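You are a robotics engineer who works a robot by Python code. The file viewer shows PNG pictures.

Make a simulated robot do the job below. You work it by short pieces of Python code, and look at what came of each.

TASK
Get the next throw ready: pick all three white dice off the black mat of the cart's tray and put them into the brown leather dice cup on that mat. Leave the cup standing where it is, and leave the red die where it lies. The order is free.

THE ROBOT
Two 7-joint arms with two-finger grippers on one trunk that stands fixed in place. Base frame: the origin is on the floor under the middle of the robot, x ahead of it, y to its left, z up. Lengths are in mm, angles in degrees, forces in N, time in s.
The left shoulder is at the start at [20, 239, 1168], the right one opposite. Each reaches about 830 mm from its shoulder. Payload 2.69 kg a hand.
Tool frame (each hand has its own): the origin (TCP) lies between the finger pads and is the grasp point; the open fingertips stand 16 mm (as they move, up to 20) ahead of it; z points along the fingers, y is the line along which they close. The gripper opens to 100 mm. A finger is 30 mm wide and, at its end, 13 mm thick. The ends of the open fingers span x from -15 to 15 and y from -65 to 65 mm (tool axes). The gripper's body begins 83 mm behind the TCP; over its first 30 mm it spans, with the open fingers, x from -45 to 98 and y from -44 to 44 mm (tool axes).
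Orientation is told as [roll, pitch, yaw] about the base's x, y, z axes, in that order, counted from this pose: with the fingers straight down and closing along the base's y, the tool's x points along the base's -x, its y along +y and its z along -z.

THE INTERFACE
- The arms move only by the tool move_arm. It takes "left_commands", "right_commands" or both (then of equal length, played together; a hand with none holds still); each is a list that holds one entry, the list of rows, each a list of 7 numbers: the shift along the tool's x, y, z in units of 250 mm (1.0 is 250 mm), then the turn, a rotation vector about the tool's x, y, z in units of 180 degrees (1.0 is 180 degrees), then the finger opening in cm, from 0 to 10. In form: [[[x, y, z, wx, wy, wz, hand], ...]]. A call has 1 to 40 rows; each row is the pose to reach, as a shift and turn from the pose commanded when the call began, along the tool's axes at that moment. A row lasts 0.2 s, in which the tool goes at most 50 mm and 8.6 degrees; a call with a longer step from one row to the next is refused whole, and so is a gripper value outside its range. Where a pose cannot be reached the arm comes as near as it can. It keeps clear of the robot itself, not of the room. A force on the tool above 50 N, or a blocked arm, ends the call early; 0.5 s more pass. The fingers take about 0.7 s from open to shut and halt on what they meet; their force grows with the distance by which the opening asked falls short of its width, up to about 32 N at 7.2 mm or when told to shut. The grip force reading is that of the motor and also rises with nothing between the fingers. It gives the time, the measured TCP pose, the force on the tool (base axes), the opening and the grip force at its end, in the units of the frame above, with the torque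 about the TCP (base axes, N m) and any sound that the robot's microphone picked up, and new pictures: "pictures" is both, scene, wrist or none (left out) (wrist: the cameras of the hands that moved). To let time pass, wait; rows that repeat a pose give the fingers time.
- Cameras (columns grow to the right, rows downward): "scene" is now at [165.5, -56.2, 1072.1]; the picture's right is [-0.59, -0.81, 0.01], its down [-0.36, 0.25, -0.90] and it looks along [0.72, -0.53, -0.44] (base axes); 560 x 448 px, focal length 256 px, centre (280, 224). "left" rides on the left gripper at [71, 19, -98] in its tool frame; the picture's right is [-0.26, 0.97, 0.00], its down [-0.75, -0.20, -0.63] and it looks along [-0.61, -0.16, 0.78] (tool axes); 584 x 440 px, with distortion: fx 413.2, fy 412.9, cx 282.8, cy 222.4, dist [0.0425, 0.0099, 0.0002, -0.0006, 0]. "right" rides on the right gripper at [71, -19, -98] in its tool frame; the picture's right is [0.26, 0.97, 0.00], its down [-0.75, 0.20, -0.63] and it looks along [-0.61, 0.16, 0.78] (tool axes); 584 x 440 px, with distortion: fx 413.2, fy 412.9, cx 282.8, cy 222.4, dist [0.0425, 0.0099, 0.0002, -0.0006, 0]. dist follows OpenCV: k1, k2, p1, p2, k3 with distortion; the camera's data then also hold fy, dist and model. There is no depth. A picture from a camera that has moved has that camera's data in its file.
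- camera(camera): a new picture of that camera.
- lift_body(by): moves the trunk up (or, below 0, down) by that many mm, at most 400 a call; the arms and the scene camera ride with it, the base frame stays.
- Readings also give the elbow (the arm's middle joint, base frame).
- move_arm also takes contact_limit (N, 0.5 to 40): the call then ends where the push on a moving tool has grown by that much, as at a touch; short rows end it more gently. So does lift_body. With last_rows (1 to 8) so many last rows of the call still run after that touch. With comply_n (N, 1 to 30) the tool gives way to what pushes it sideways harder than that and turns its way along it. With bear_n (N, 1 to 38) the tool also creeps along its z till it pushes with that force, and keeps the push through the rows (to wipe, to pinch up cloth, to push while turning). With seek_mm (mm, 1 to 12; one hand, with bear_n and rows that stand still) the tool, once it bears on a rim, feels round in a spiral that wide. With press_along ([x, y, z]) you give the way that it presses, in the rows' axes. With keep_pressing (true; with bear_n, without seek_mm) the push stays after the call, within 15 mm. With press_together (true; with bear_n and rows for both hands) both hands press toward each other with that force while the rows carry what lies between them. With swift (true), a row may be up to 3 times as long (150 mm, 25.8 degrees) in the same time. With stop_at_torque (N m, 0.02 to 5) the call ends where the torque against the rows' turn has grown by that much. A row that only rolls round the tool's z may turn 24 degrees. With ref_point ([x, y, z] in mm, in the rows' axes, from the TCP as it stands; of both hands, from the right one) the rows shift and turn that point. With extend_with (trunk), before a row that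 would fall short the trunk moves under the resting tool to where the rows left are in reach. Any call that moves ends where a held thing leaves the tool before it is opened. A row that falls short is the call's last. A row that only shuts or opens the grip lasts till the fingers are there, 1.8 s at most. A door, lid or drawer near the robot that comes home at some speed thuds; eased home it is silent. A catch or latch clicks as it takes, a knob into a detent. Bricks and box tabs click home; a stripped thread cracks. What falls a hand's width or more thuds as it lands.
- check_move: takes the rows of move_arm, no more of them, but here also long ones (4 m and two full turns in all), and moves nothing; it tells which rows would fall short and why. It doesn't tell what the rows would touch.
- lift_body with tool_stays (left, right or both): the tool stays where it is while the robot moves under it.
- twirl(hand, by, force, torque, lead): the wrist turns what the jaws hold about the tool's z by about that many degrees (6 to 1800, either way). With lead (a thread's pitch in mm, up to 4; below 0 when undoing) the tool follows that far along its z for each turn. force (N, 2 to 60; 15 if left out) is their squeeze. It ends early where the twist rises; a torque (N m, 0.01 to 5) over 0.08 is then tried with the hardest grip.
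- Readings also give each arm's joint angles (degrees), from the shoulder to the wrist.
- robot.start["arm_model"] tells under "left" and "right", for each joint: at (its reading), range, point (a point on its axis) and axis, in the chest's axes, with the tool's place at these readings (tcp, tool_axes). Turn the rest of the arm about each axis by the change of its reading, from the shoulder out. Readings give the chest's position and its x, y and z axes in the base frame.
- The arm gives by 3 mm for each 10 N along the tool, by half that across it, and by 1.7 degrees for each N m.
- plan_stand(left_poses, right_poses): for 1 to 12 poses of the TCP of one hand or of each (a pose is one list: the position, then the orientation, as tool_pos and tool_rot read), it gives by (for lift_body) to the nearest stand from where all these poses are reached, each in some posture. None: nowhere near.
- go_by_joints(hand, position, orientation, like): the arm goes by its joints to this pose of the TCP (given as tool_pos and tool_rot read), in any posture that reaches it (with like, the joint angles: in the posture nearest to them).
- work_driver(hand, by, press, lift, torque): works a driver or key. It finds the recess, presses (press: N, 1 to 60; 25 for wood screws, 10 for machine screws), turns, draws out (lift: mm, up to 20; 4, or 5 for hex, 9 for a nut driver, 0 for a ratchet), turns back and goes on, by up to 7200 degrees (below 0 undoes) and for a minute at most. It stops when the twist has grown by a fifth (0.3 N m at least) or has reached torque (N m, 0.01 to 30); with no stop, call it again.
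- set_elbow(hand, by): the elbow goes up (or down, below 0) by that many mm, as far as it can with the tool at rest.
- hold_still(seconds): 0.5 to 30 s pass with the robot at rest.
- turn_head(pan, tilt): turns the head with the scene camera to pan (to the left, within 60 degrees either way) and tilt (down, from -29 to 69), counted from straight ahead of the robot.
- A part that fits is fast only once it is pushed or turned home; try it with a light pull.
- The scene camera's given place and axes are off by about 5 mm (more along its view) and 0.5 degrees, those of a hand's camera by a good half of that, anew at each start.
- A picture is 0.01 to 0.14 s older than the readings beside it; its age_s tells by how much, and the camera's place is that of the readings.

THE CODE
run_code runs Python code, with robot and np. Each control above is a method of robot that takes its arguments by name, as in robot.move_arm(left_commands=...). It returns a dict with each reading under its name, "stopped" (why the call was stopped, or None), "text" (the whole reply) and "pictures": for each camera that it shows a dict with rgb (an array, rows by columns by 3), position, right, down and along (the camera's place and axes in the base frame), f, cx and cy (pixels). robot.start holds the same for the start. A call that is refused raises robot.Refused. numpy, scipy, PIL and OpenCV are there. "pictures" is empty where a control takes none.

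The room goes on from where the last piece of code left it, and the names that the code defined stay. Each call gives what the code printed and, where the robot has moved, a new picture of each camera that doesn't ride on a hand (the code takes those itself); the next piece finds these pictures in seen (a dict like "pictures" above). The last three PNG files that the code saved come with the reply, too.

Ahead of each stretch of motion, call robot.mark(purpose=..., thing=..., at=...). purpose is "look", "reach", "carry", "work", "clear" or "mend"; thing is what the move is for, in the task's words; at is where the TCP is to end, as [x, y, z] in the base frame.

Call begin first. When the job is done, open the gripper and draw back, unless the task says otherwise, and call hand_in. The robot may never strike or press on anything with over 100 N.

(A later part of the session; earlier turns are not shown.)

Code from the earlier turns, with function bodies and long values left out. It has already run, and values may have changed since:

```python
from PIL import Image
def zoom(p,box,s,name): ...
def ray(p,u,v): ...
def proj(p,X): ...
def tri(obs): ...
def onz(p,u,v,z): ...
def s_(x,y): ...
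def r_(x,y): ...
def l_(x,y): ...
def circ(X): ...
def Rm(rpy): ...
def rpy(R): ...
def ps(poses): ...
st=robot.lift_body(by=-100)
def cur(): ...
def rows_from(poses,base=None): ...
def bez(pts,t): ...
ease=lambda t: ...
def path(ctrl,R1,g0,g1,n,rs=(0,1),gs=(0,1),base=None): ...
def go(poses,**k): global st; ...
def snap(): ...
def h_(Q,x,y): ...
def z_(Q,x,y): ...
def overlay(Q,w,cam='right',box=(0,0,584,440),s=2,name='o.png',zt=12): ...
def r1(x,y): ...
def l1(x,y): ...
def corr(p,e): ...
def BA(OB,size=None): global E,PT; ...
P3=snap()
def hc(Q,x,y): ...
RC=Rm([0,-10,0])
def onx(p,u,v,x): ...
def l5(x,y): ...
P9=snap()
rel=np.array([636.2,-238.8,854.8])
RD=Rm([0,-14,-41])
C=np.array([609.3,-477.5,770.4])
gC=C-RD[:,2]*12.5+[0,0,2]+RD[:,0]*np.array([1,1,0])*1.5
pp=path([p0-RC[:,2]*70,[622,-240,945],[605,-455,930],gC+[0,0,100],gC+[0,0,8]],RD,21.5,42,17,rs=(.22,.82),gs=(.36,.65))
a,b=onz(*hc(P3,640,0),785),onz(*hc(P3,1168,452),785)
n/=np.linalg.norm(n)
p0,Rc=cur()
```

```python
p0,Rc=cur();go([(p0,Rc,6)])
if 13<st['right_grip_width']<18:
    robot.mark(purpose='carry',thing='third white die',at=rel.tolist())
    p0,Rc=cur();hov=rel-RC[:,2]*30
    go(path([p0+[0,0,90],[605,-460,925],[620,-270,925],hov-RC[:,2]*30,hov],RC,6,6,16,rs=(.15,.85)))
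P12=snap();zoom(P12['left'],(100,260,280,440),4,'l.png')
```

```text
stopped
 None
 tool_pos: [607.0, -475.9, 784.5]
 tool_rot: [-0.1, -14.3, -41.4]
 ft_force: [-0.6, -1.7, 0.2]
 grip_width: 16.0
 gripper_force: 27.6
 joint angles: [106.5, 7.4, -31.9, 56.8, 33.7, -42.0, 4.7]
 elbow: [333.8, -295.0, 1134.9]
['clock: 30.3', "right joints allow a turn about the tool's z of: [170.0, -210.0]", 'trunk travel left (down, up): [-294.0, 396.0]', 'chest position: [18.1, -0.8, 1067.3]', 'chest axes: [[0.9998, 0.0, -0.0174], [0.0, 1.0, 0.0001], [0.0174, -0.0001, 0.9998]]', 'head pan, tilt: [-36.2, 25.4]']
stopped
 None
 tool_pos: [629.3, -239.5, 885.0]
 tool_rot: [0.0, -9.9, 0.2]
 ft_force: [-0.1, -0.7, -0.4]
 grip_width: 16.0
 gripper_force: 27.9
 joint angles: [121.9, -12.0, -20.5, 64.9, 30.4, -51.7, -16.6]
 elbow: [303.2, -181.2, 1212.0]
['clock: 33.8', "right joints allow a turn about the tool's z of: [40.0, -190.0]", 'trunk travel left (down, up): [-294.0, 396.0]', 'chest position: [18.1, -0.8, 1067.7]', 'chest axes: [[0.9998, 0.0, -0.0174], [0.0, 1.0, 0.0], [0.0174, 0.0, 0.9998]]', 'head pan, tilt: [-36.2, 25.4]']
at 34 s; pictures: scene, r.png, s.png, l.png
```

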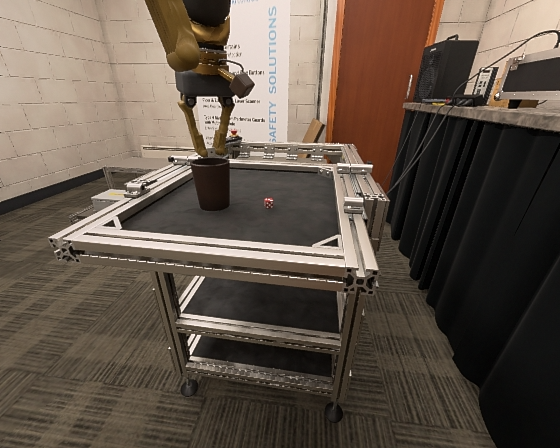

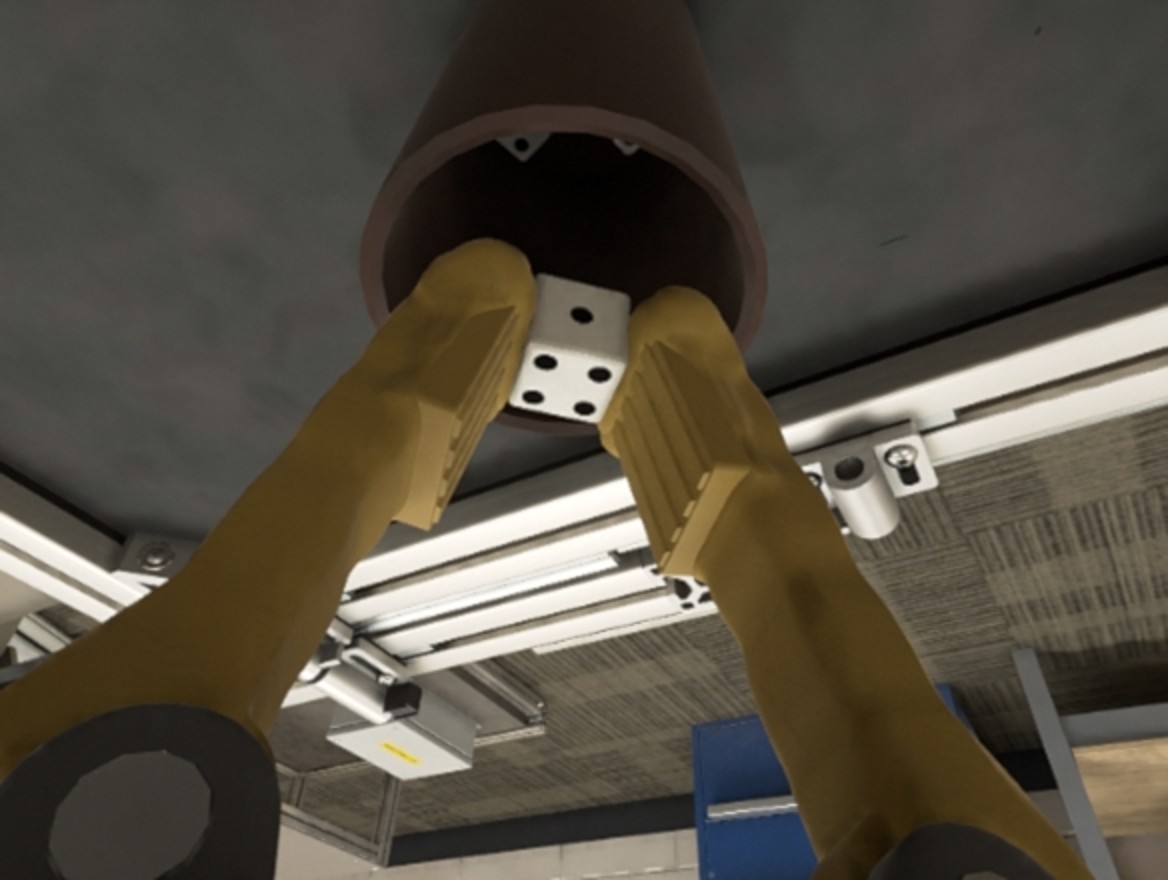

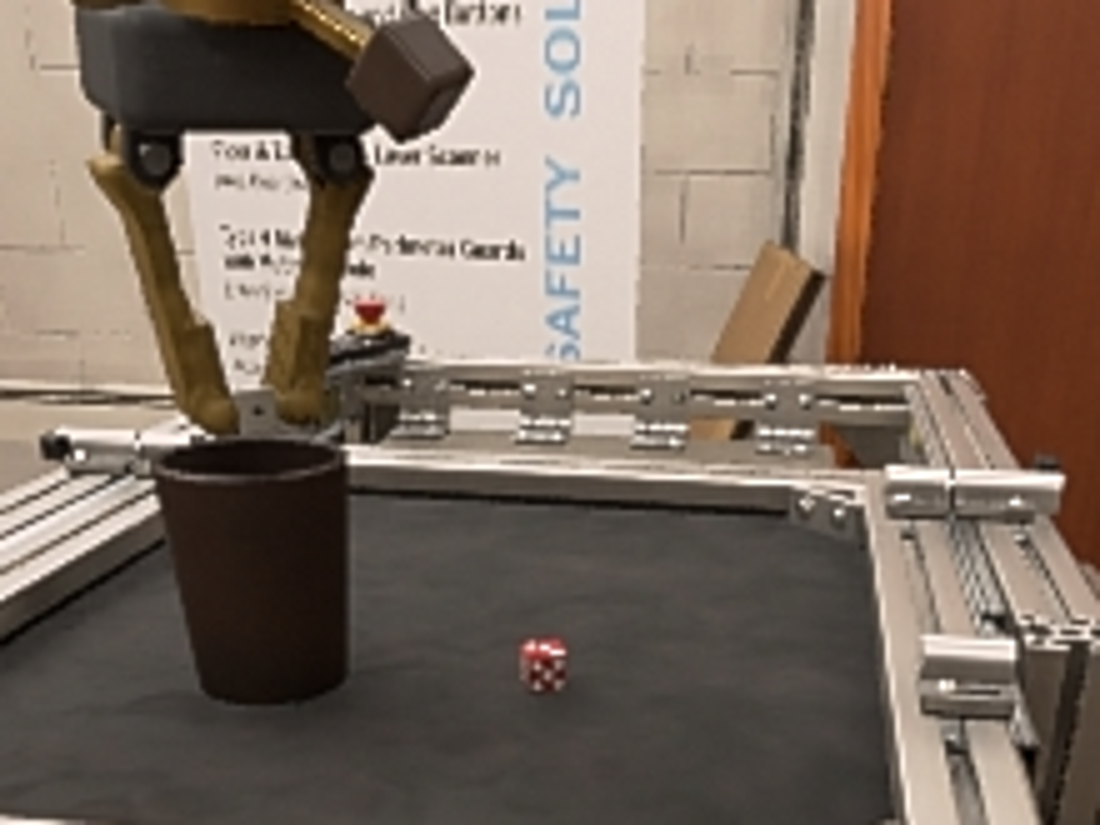

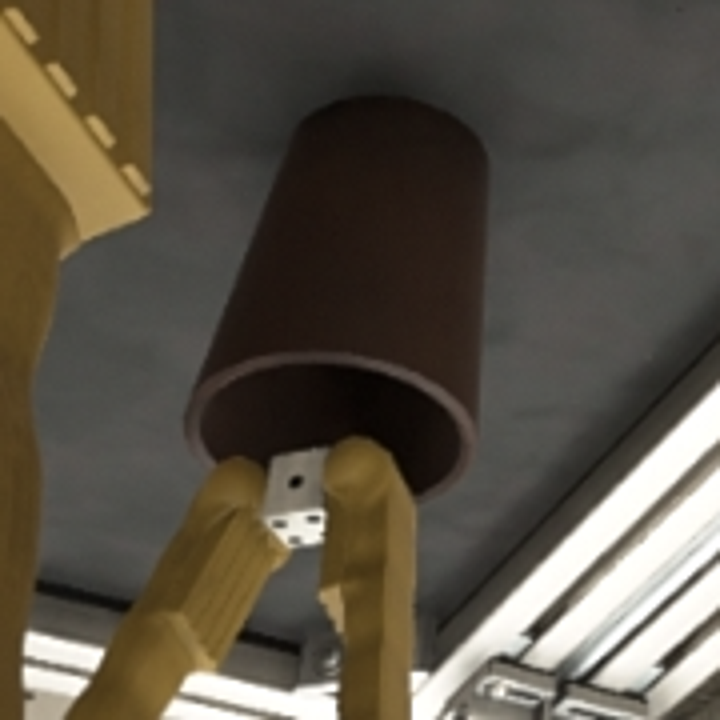

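```python
rel3=np.array([635.7,-240.8,855.0])
go(path([rel3],RC,6,6,4)+[(rel3,RC,21.5)])
P13=snap()
p0,Rc=cur();end=np.array([614,-240,985.]);RE=Rm([0,-4,0])
pp=path([p0-RC[:,2]*60,end],RE,21.5,100,9,rs=(.3,1),gs=(.45,.95))
print(robot.check_move(right_commands=[rows_from(pp)])['text'])
for q in pp:print(q[0],round(q[2]))
```

```text
stopped
 None
 tool_pos: [636.4, -239.3, 854.9]
 tool_rot: [0.4, -9.9, 0.1]
 ft_force: [-0.5, 0.1, 1.0]
 grip_width: 21.7
 gripper_force: 0.0
 joint angles: [117.6, -10.8, -20.1, 62.0, 30.3, -49.9, -16.3]
 elbow: [315.9, -189.2, 1193.4]
['clock: 35.1', "right joints allow a turn about the tool's z of: [50.0, -190.0]", 'trunk travel left (down, up): [-294.0, 396.0]', 'chest position: [18.1, -0.8, 1067.7]', 'chest axes: [[0.9998, 0.0, -0.0174], [0.0, 1.0, 0.0], [0.0174, 0.0, 0.9998]]', 'head pan, tilt: [-36.2, 25.4]']
every row is in reach
[ 635.7 -239.3  859. ] 22
[ 633.7 -239.3  870. ] 22
[ 630.9 -239.3  886.3] 22
[ 627.4 -239.4  906.3] 22
[ 623.7 -239.5  927.8] 38
[ 620.1 -239.7  949. ] 56
[ 617.  -239.8  967.3] 73
[ 614.8 -240.   980.1] 90
[ 614. -240.  985.] 100
at 35 s; pictures: scene, r.png, s.png
```

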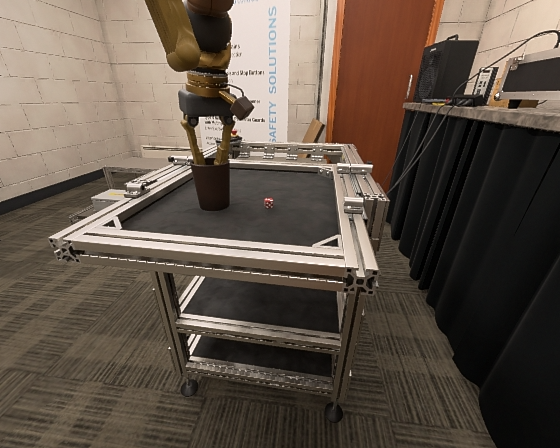

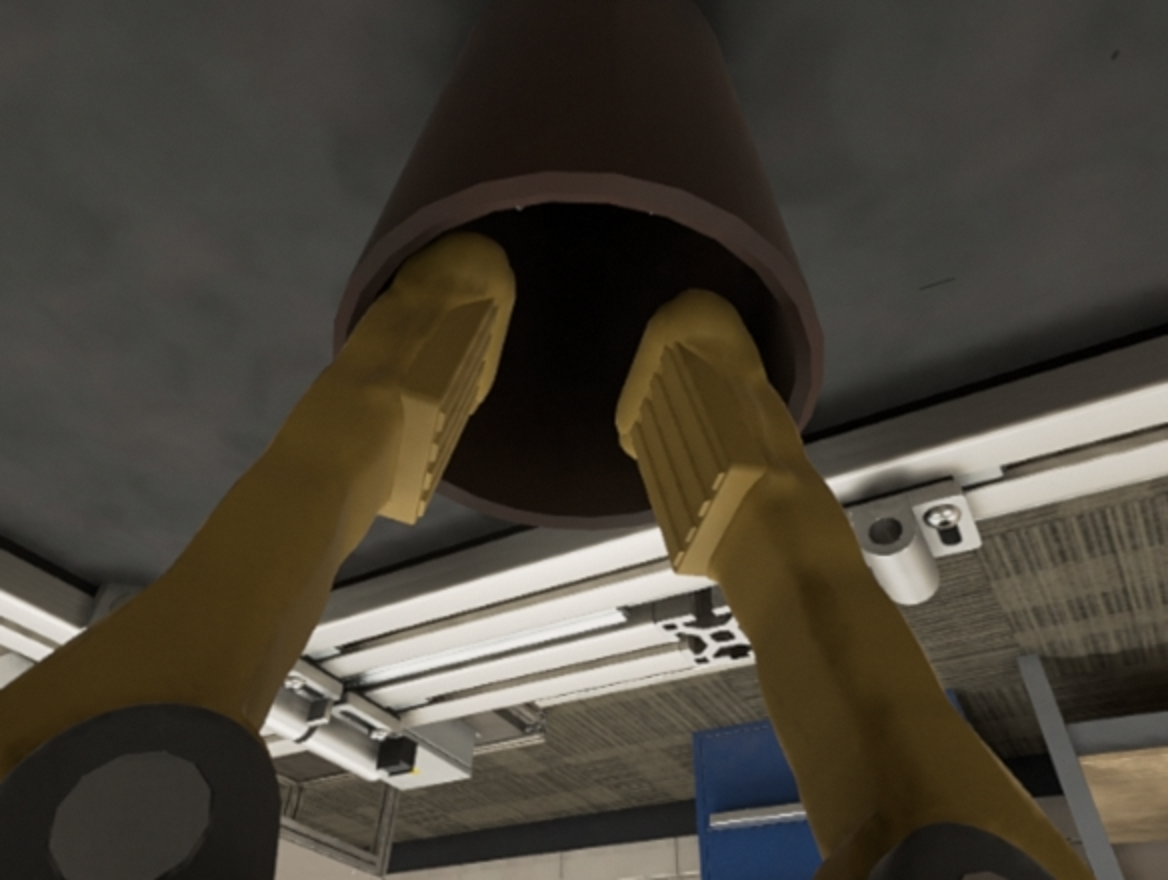

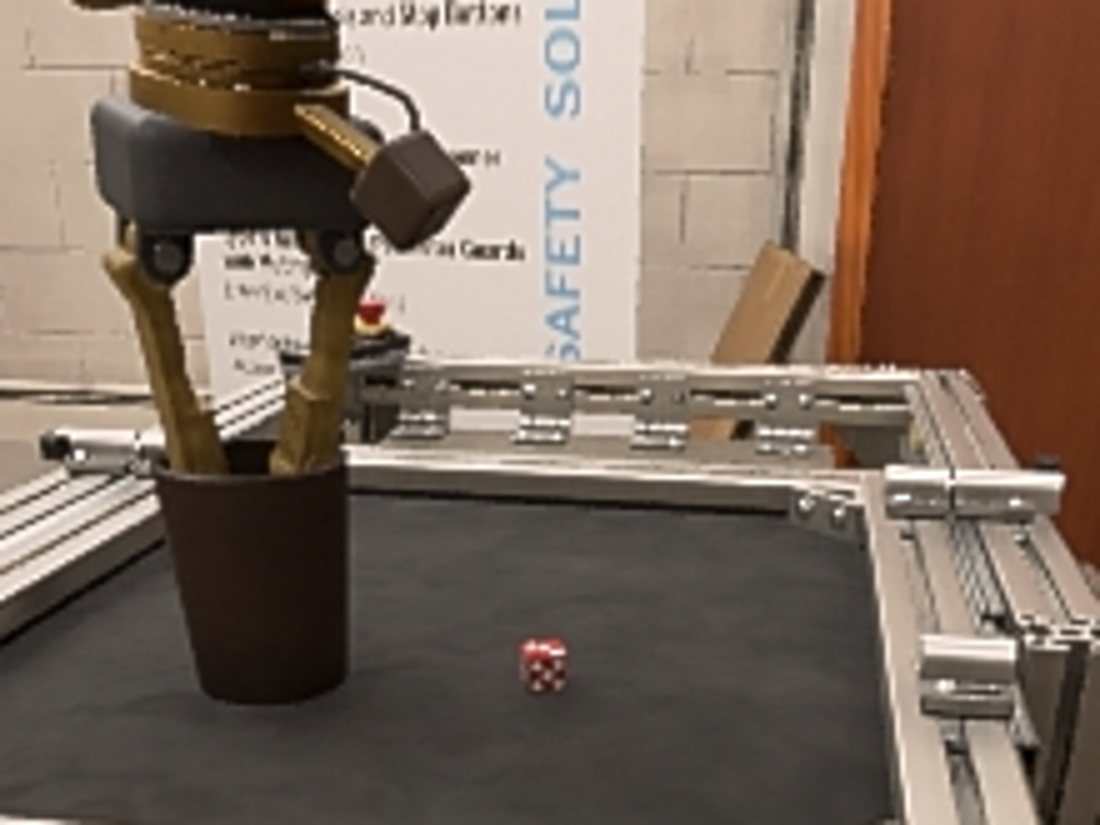

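```python
p0,Rc=cur();end2=np.array([618,-240,985.])
pp2=path([p0-RC[:,2]*60,end2],Rm([0,-3,0]),21.5,100,9,rs=(.3,1),gs=(.45,.95))
t=robot.check_move(right_commands=[rows_from(pp2)])['text'];print(t)
if t.startswith('every row'): pp,end=pp2,end2
robot.mark(purpose='clear',thing='brown leather dice cup',at=end.tolist())
go(pp)
P14=snap()
im=P14['right']['rgb'][0:150,170:380].astype(float)/255
Image.fromarray((im**.6*255).astype('uint8')).resize((1050,750),Image.BICUBIC).save('o.png')
```

```text
every row is in reach
stopped
 None
 tool_pos: [615.7, -240.2, 986.3]
 tool_rot: [-0.5, -3.3, 0.2]
 ft_force: [-0.1, -0.4, -0.1]
 grip_width: 100.1
 gripper_force: 0.0
 joint angles: [127.2, -10.4, -22.2, 54.2, 24.7, -73.2, -11.7]
 elbow: [293.1, -191.4, 1239.7]
['clock: 37.6', "right joints allow a turn about the tool's z of: [120.0, -180.0]", 'trunk travel left (down, up): [-294.0, 396.0]', 'chest position: [18.0, -0.7, 1067.7]', 'chest axes: [[0.9998, 0.0, -0.0173], [0.0, 1.0, 0.0], [0.0173, 0.0, 0.9998]]', 'head pan, tilt: [-36.2, 25.4]']
at 38 s; pictures: scene, r.png, s.png, o.png
```

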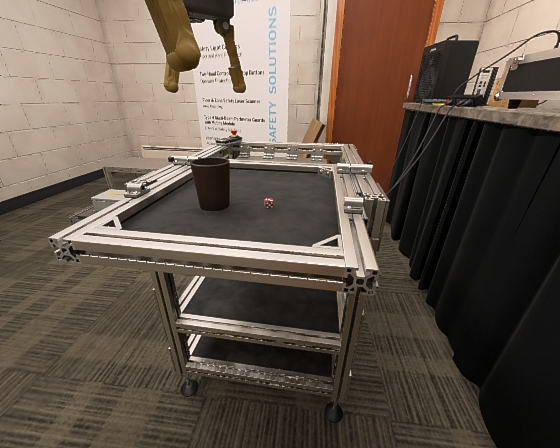

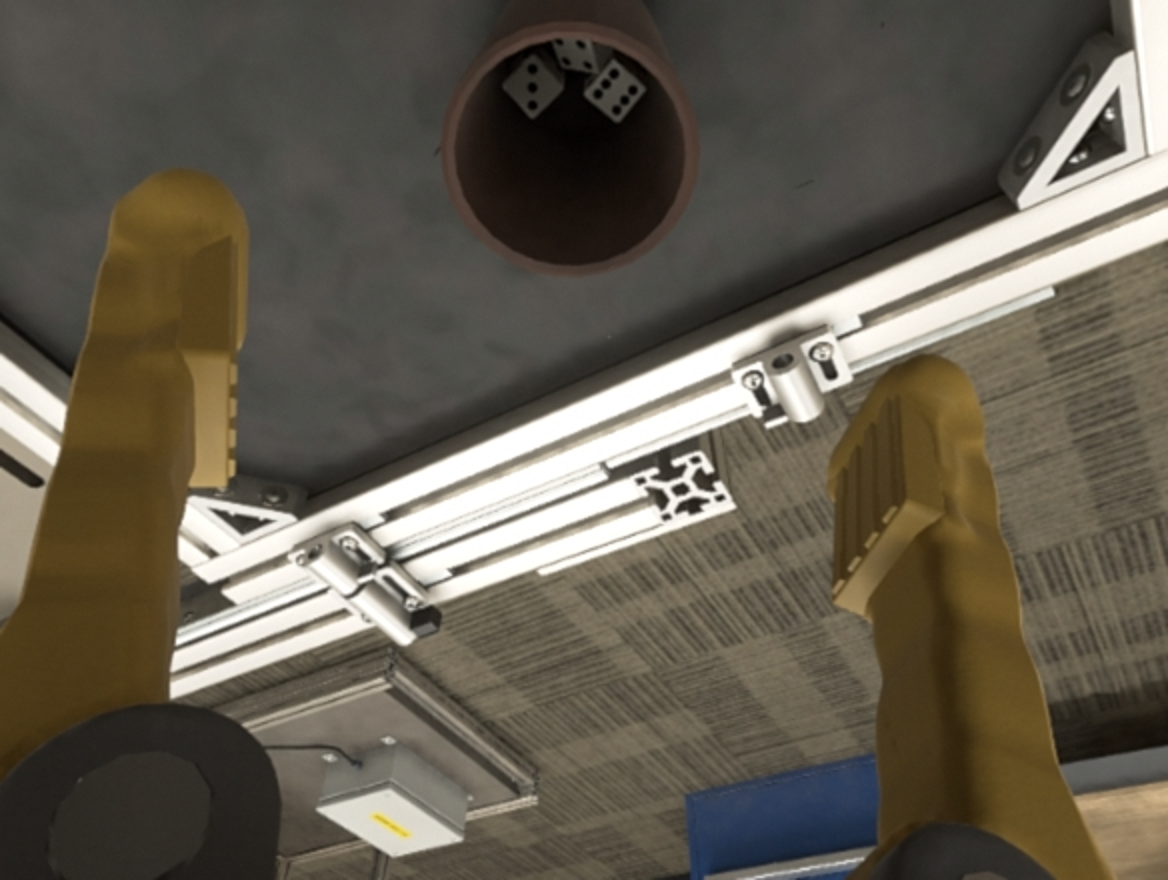

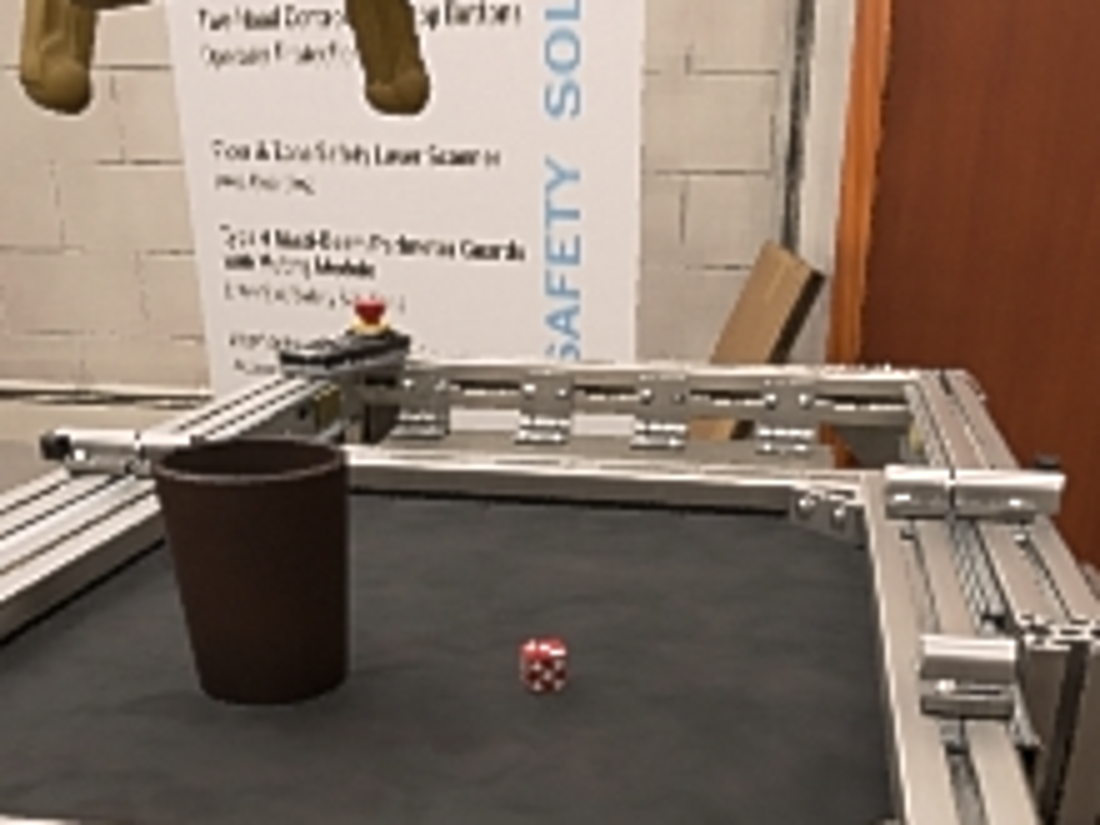

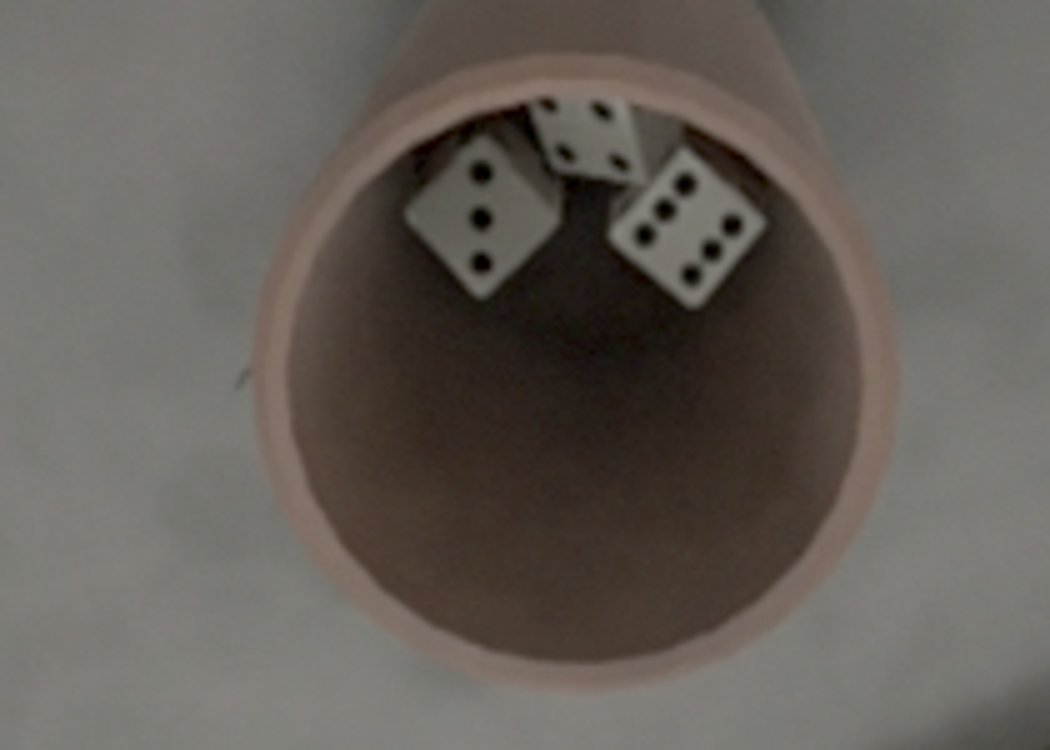

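Request:
hand_in()

```text
Handed in.
```

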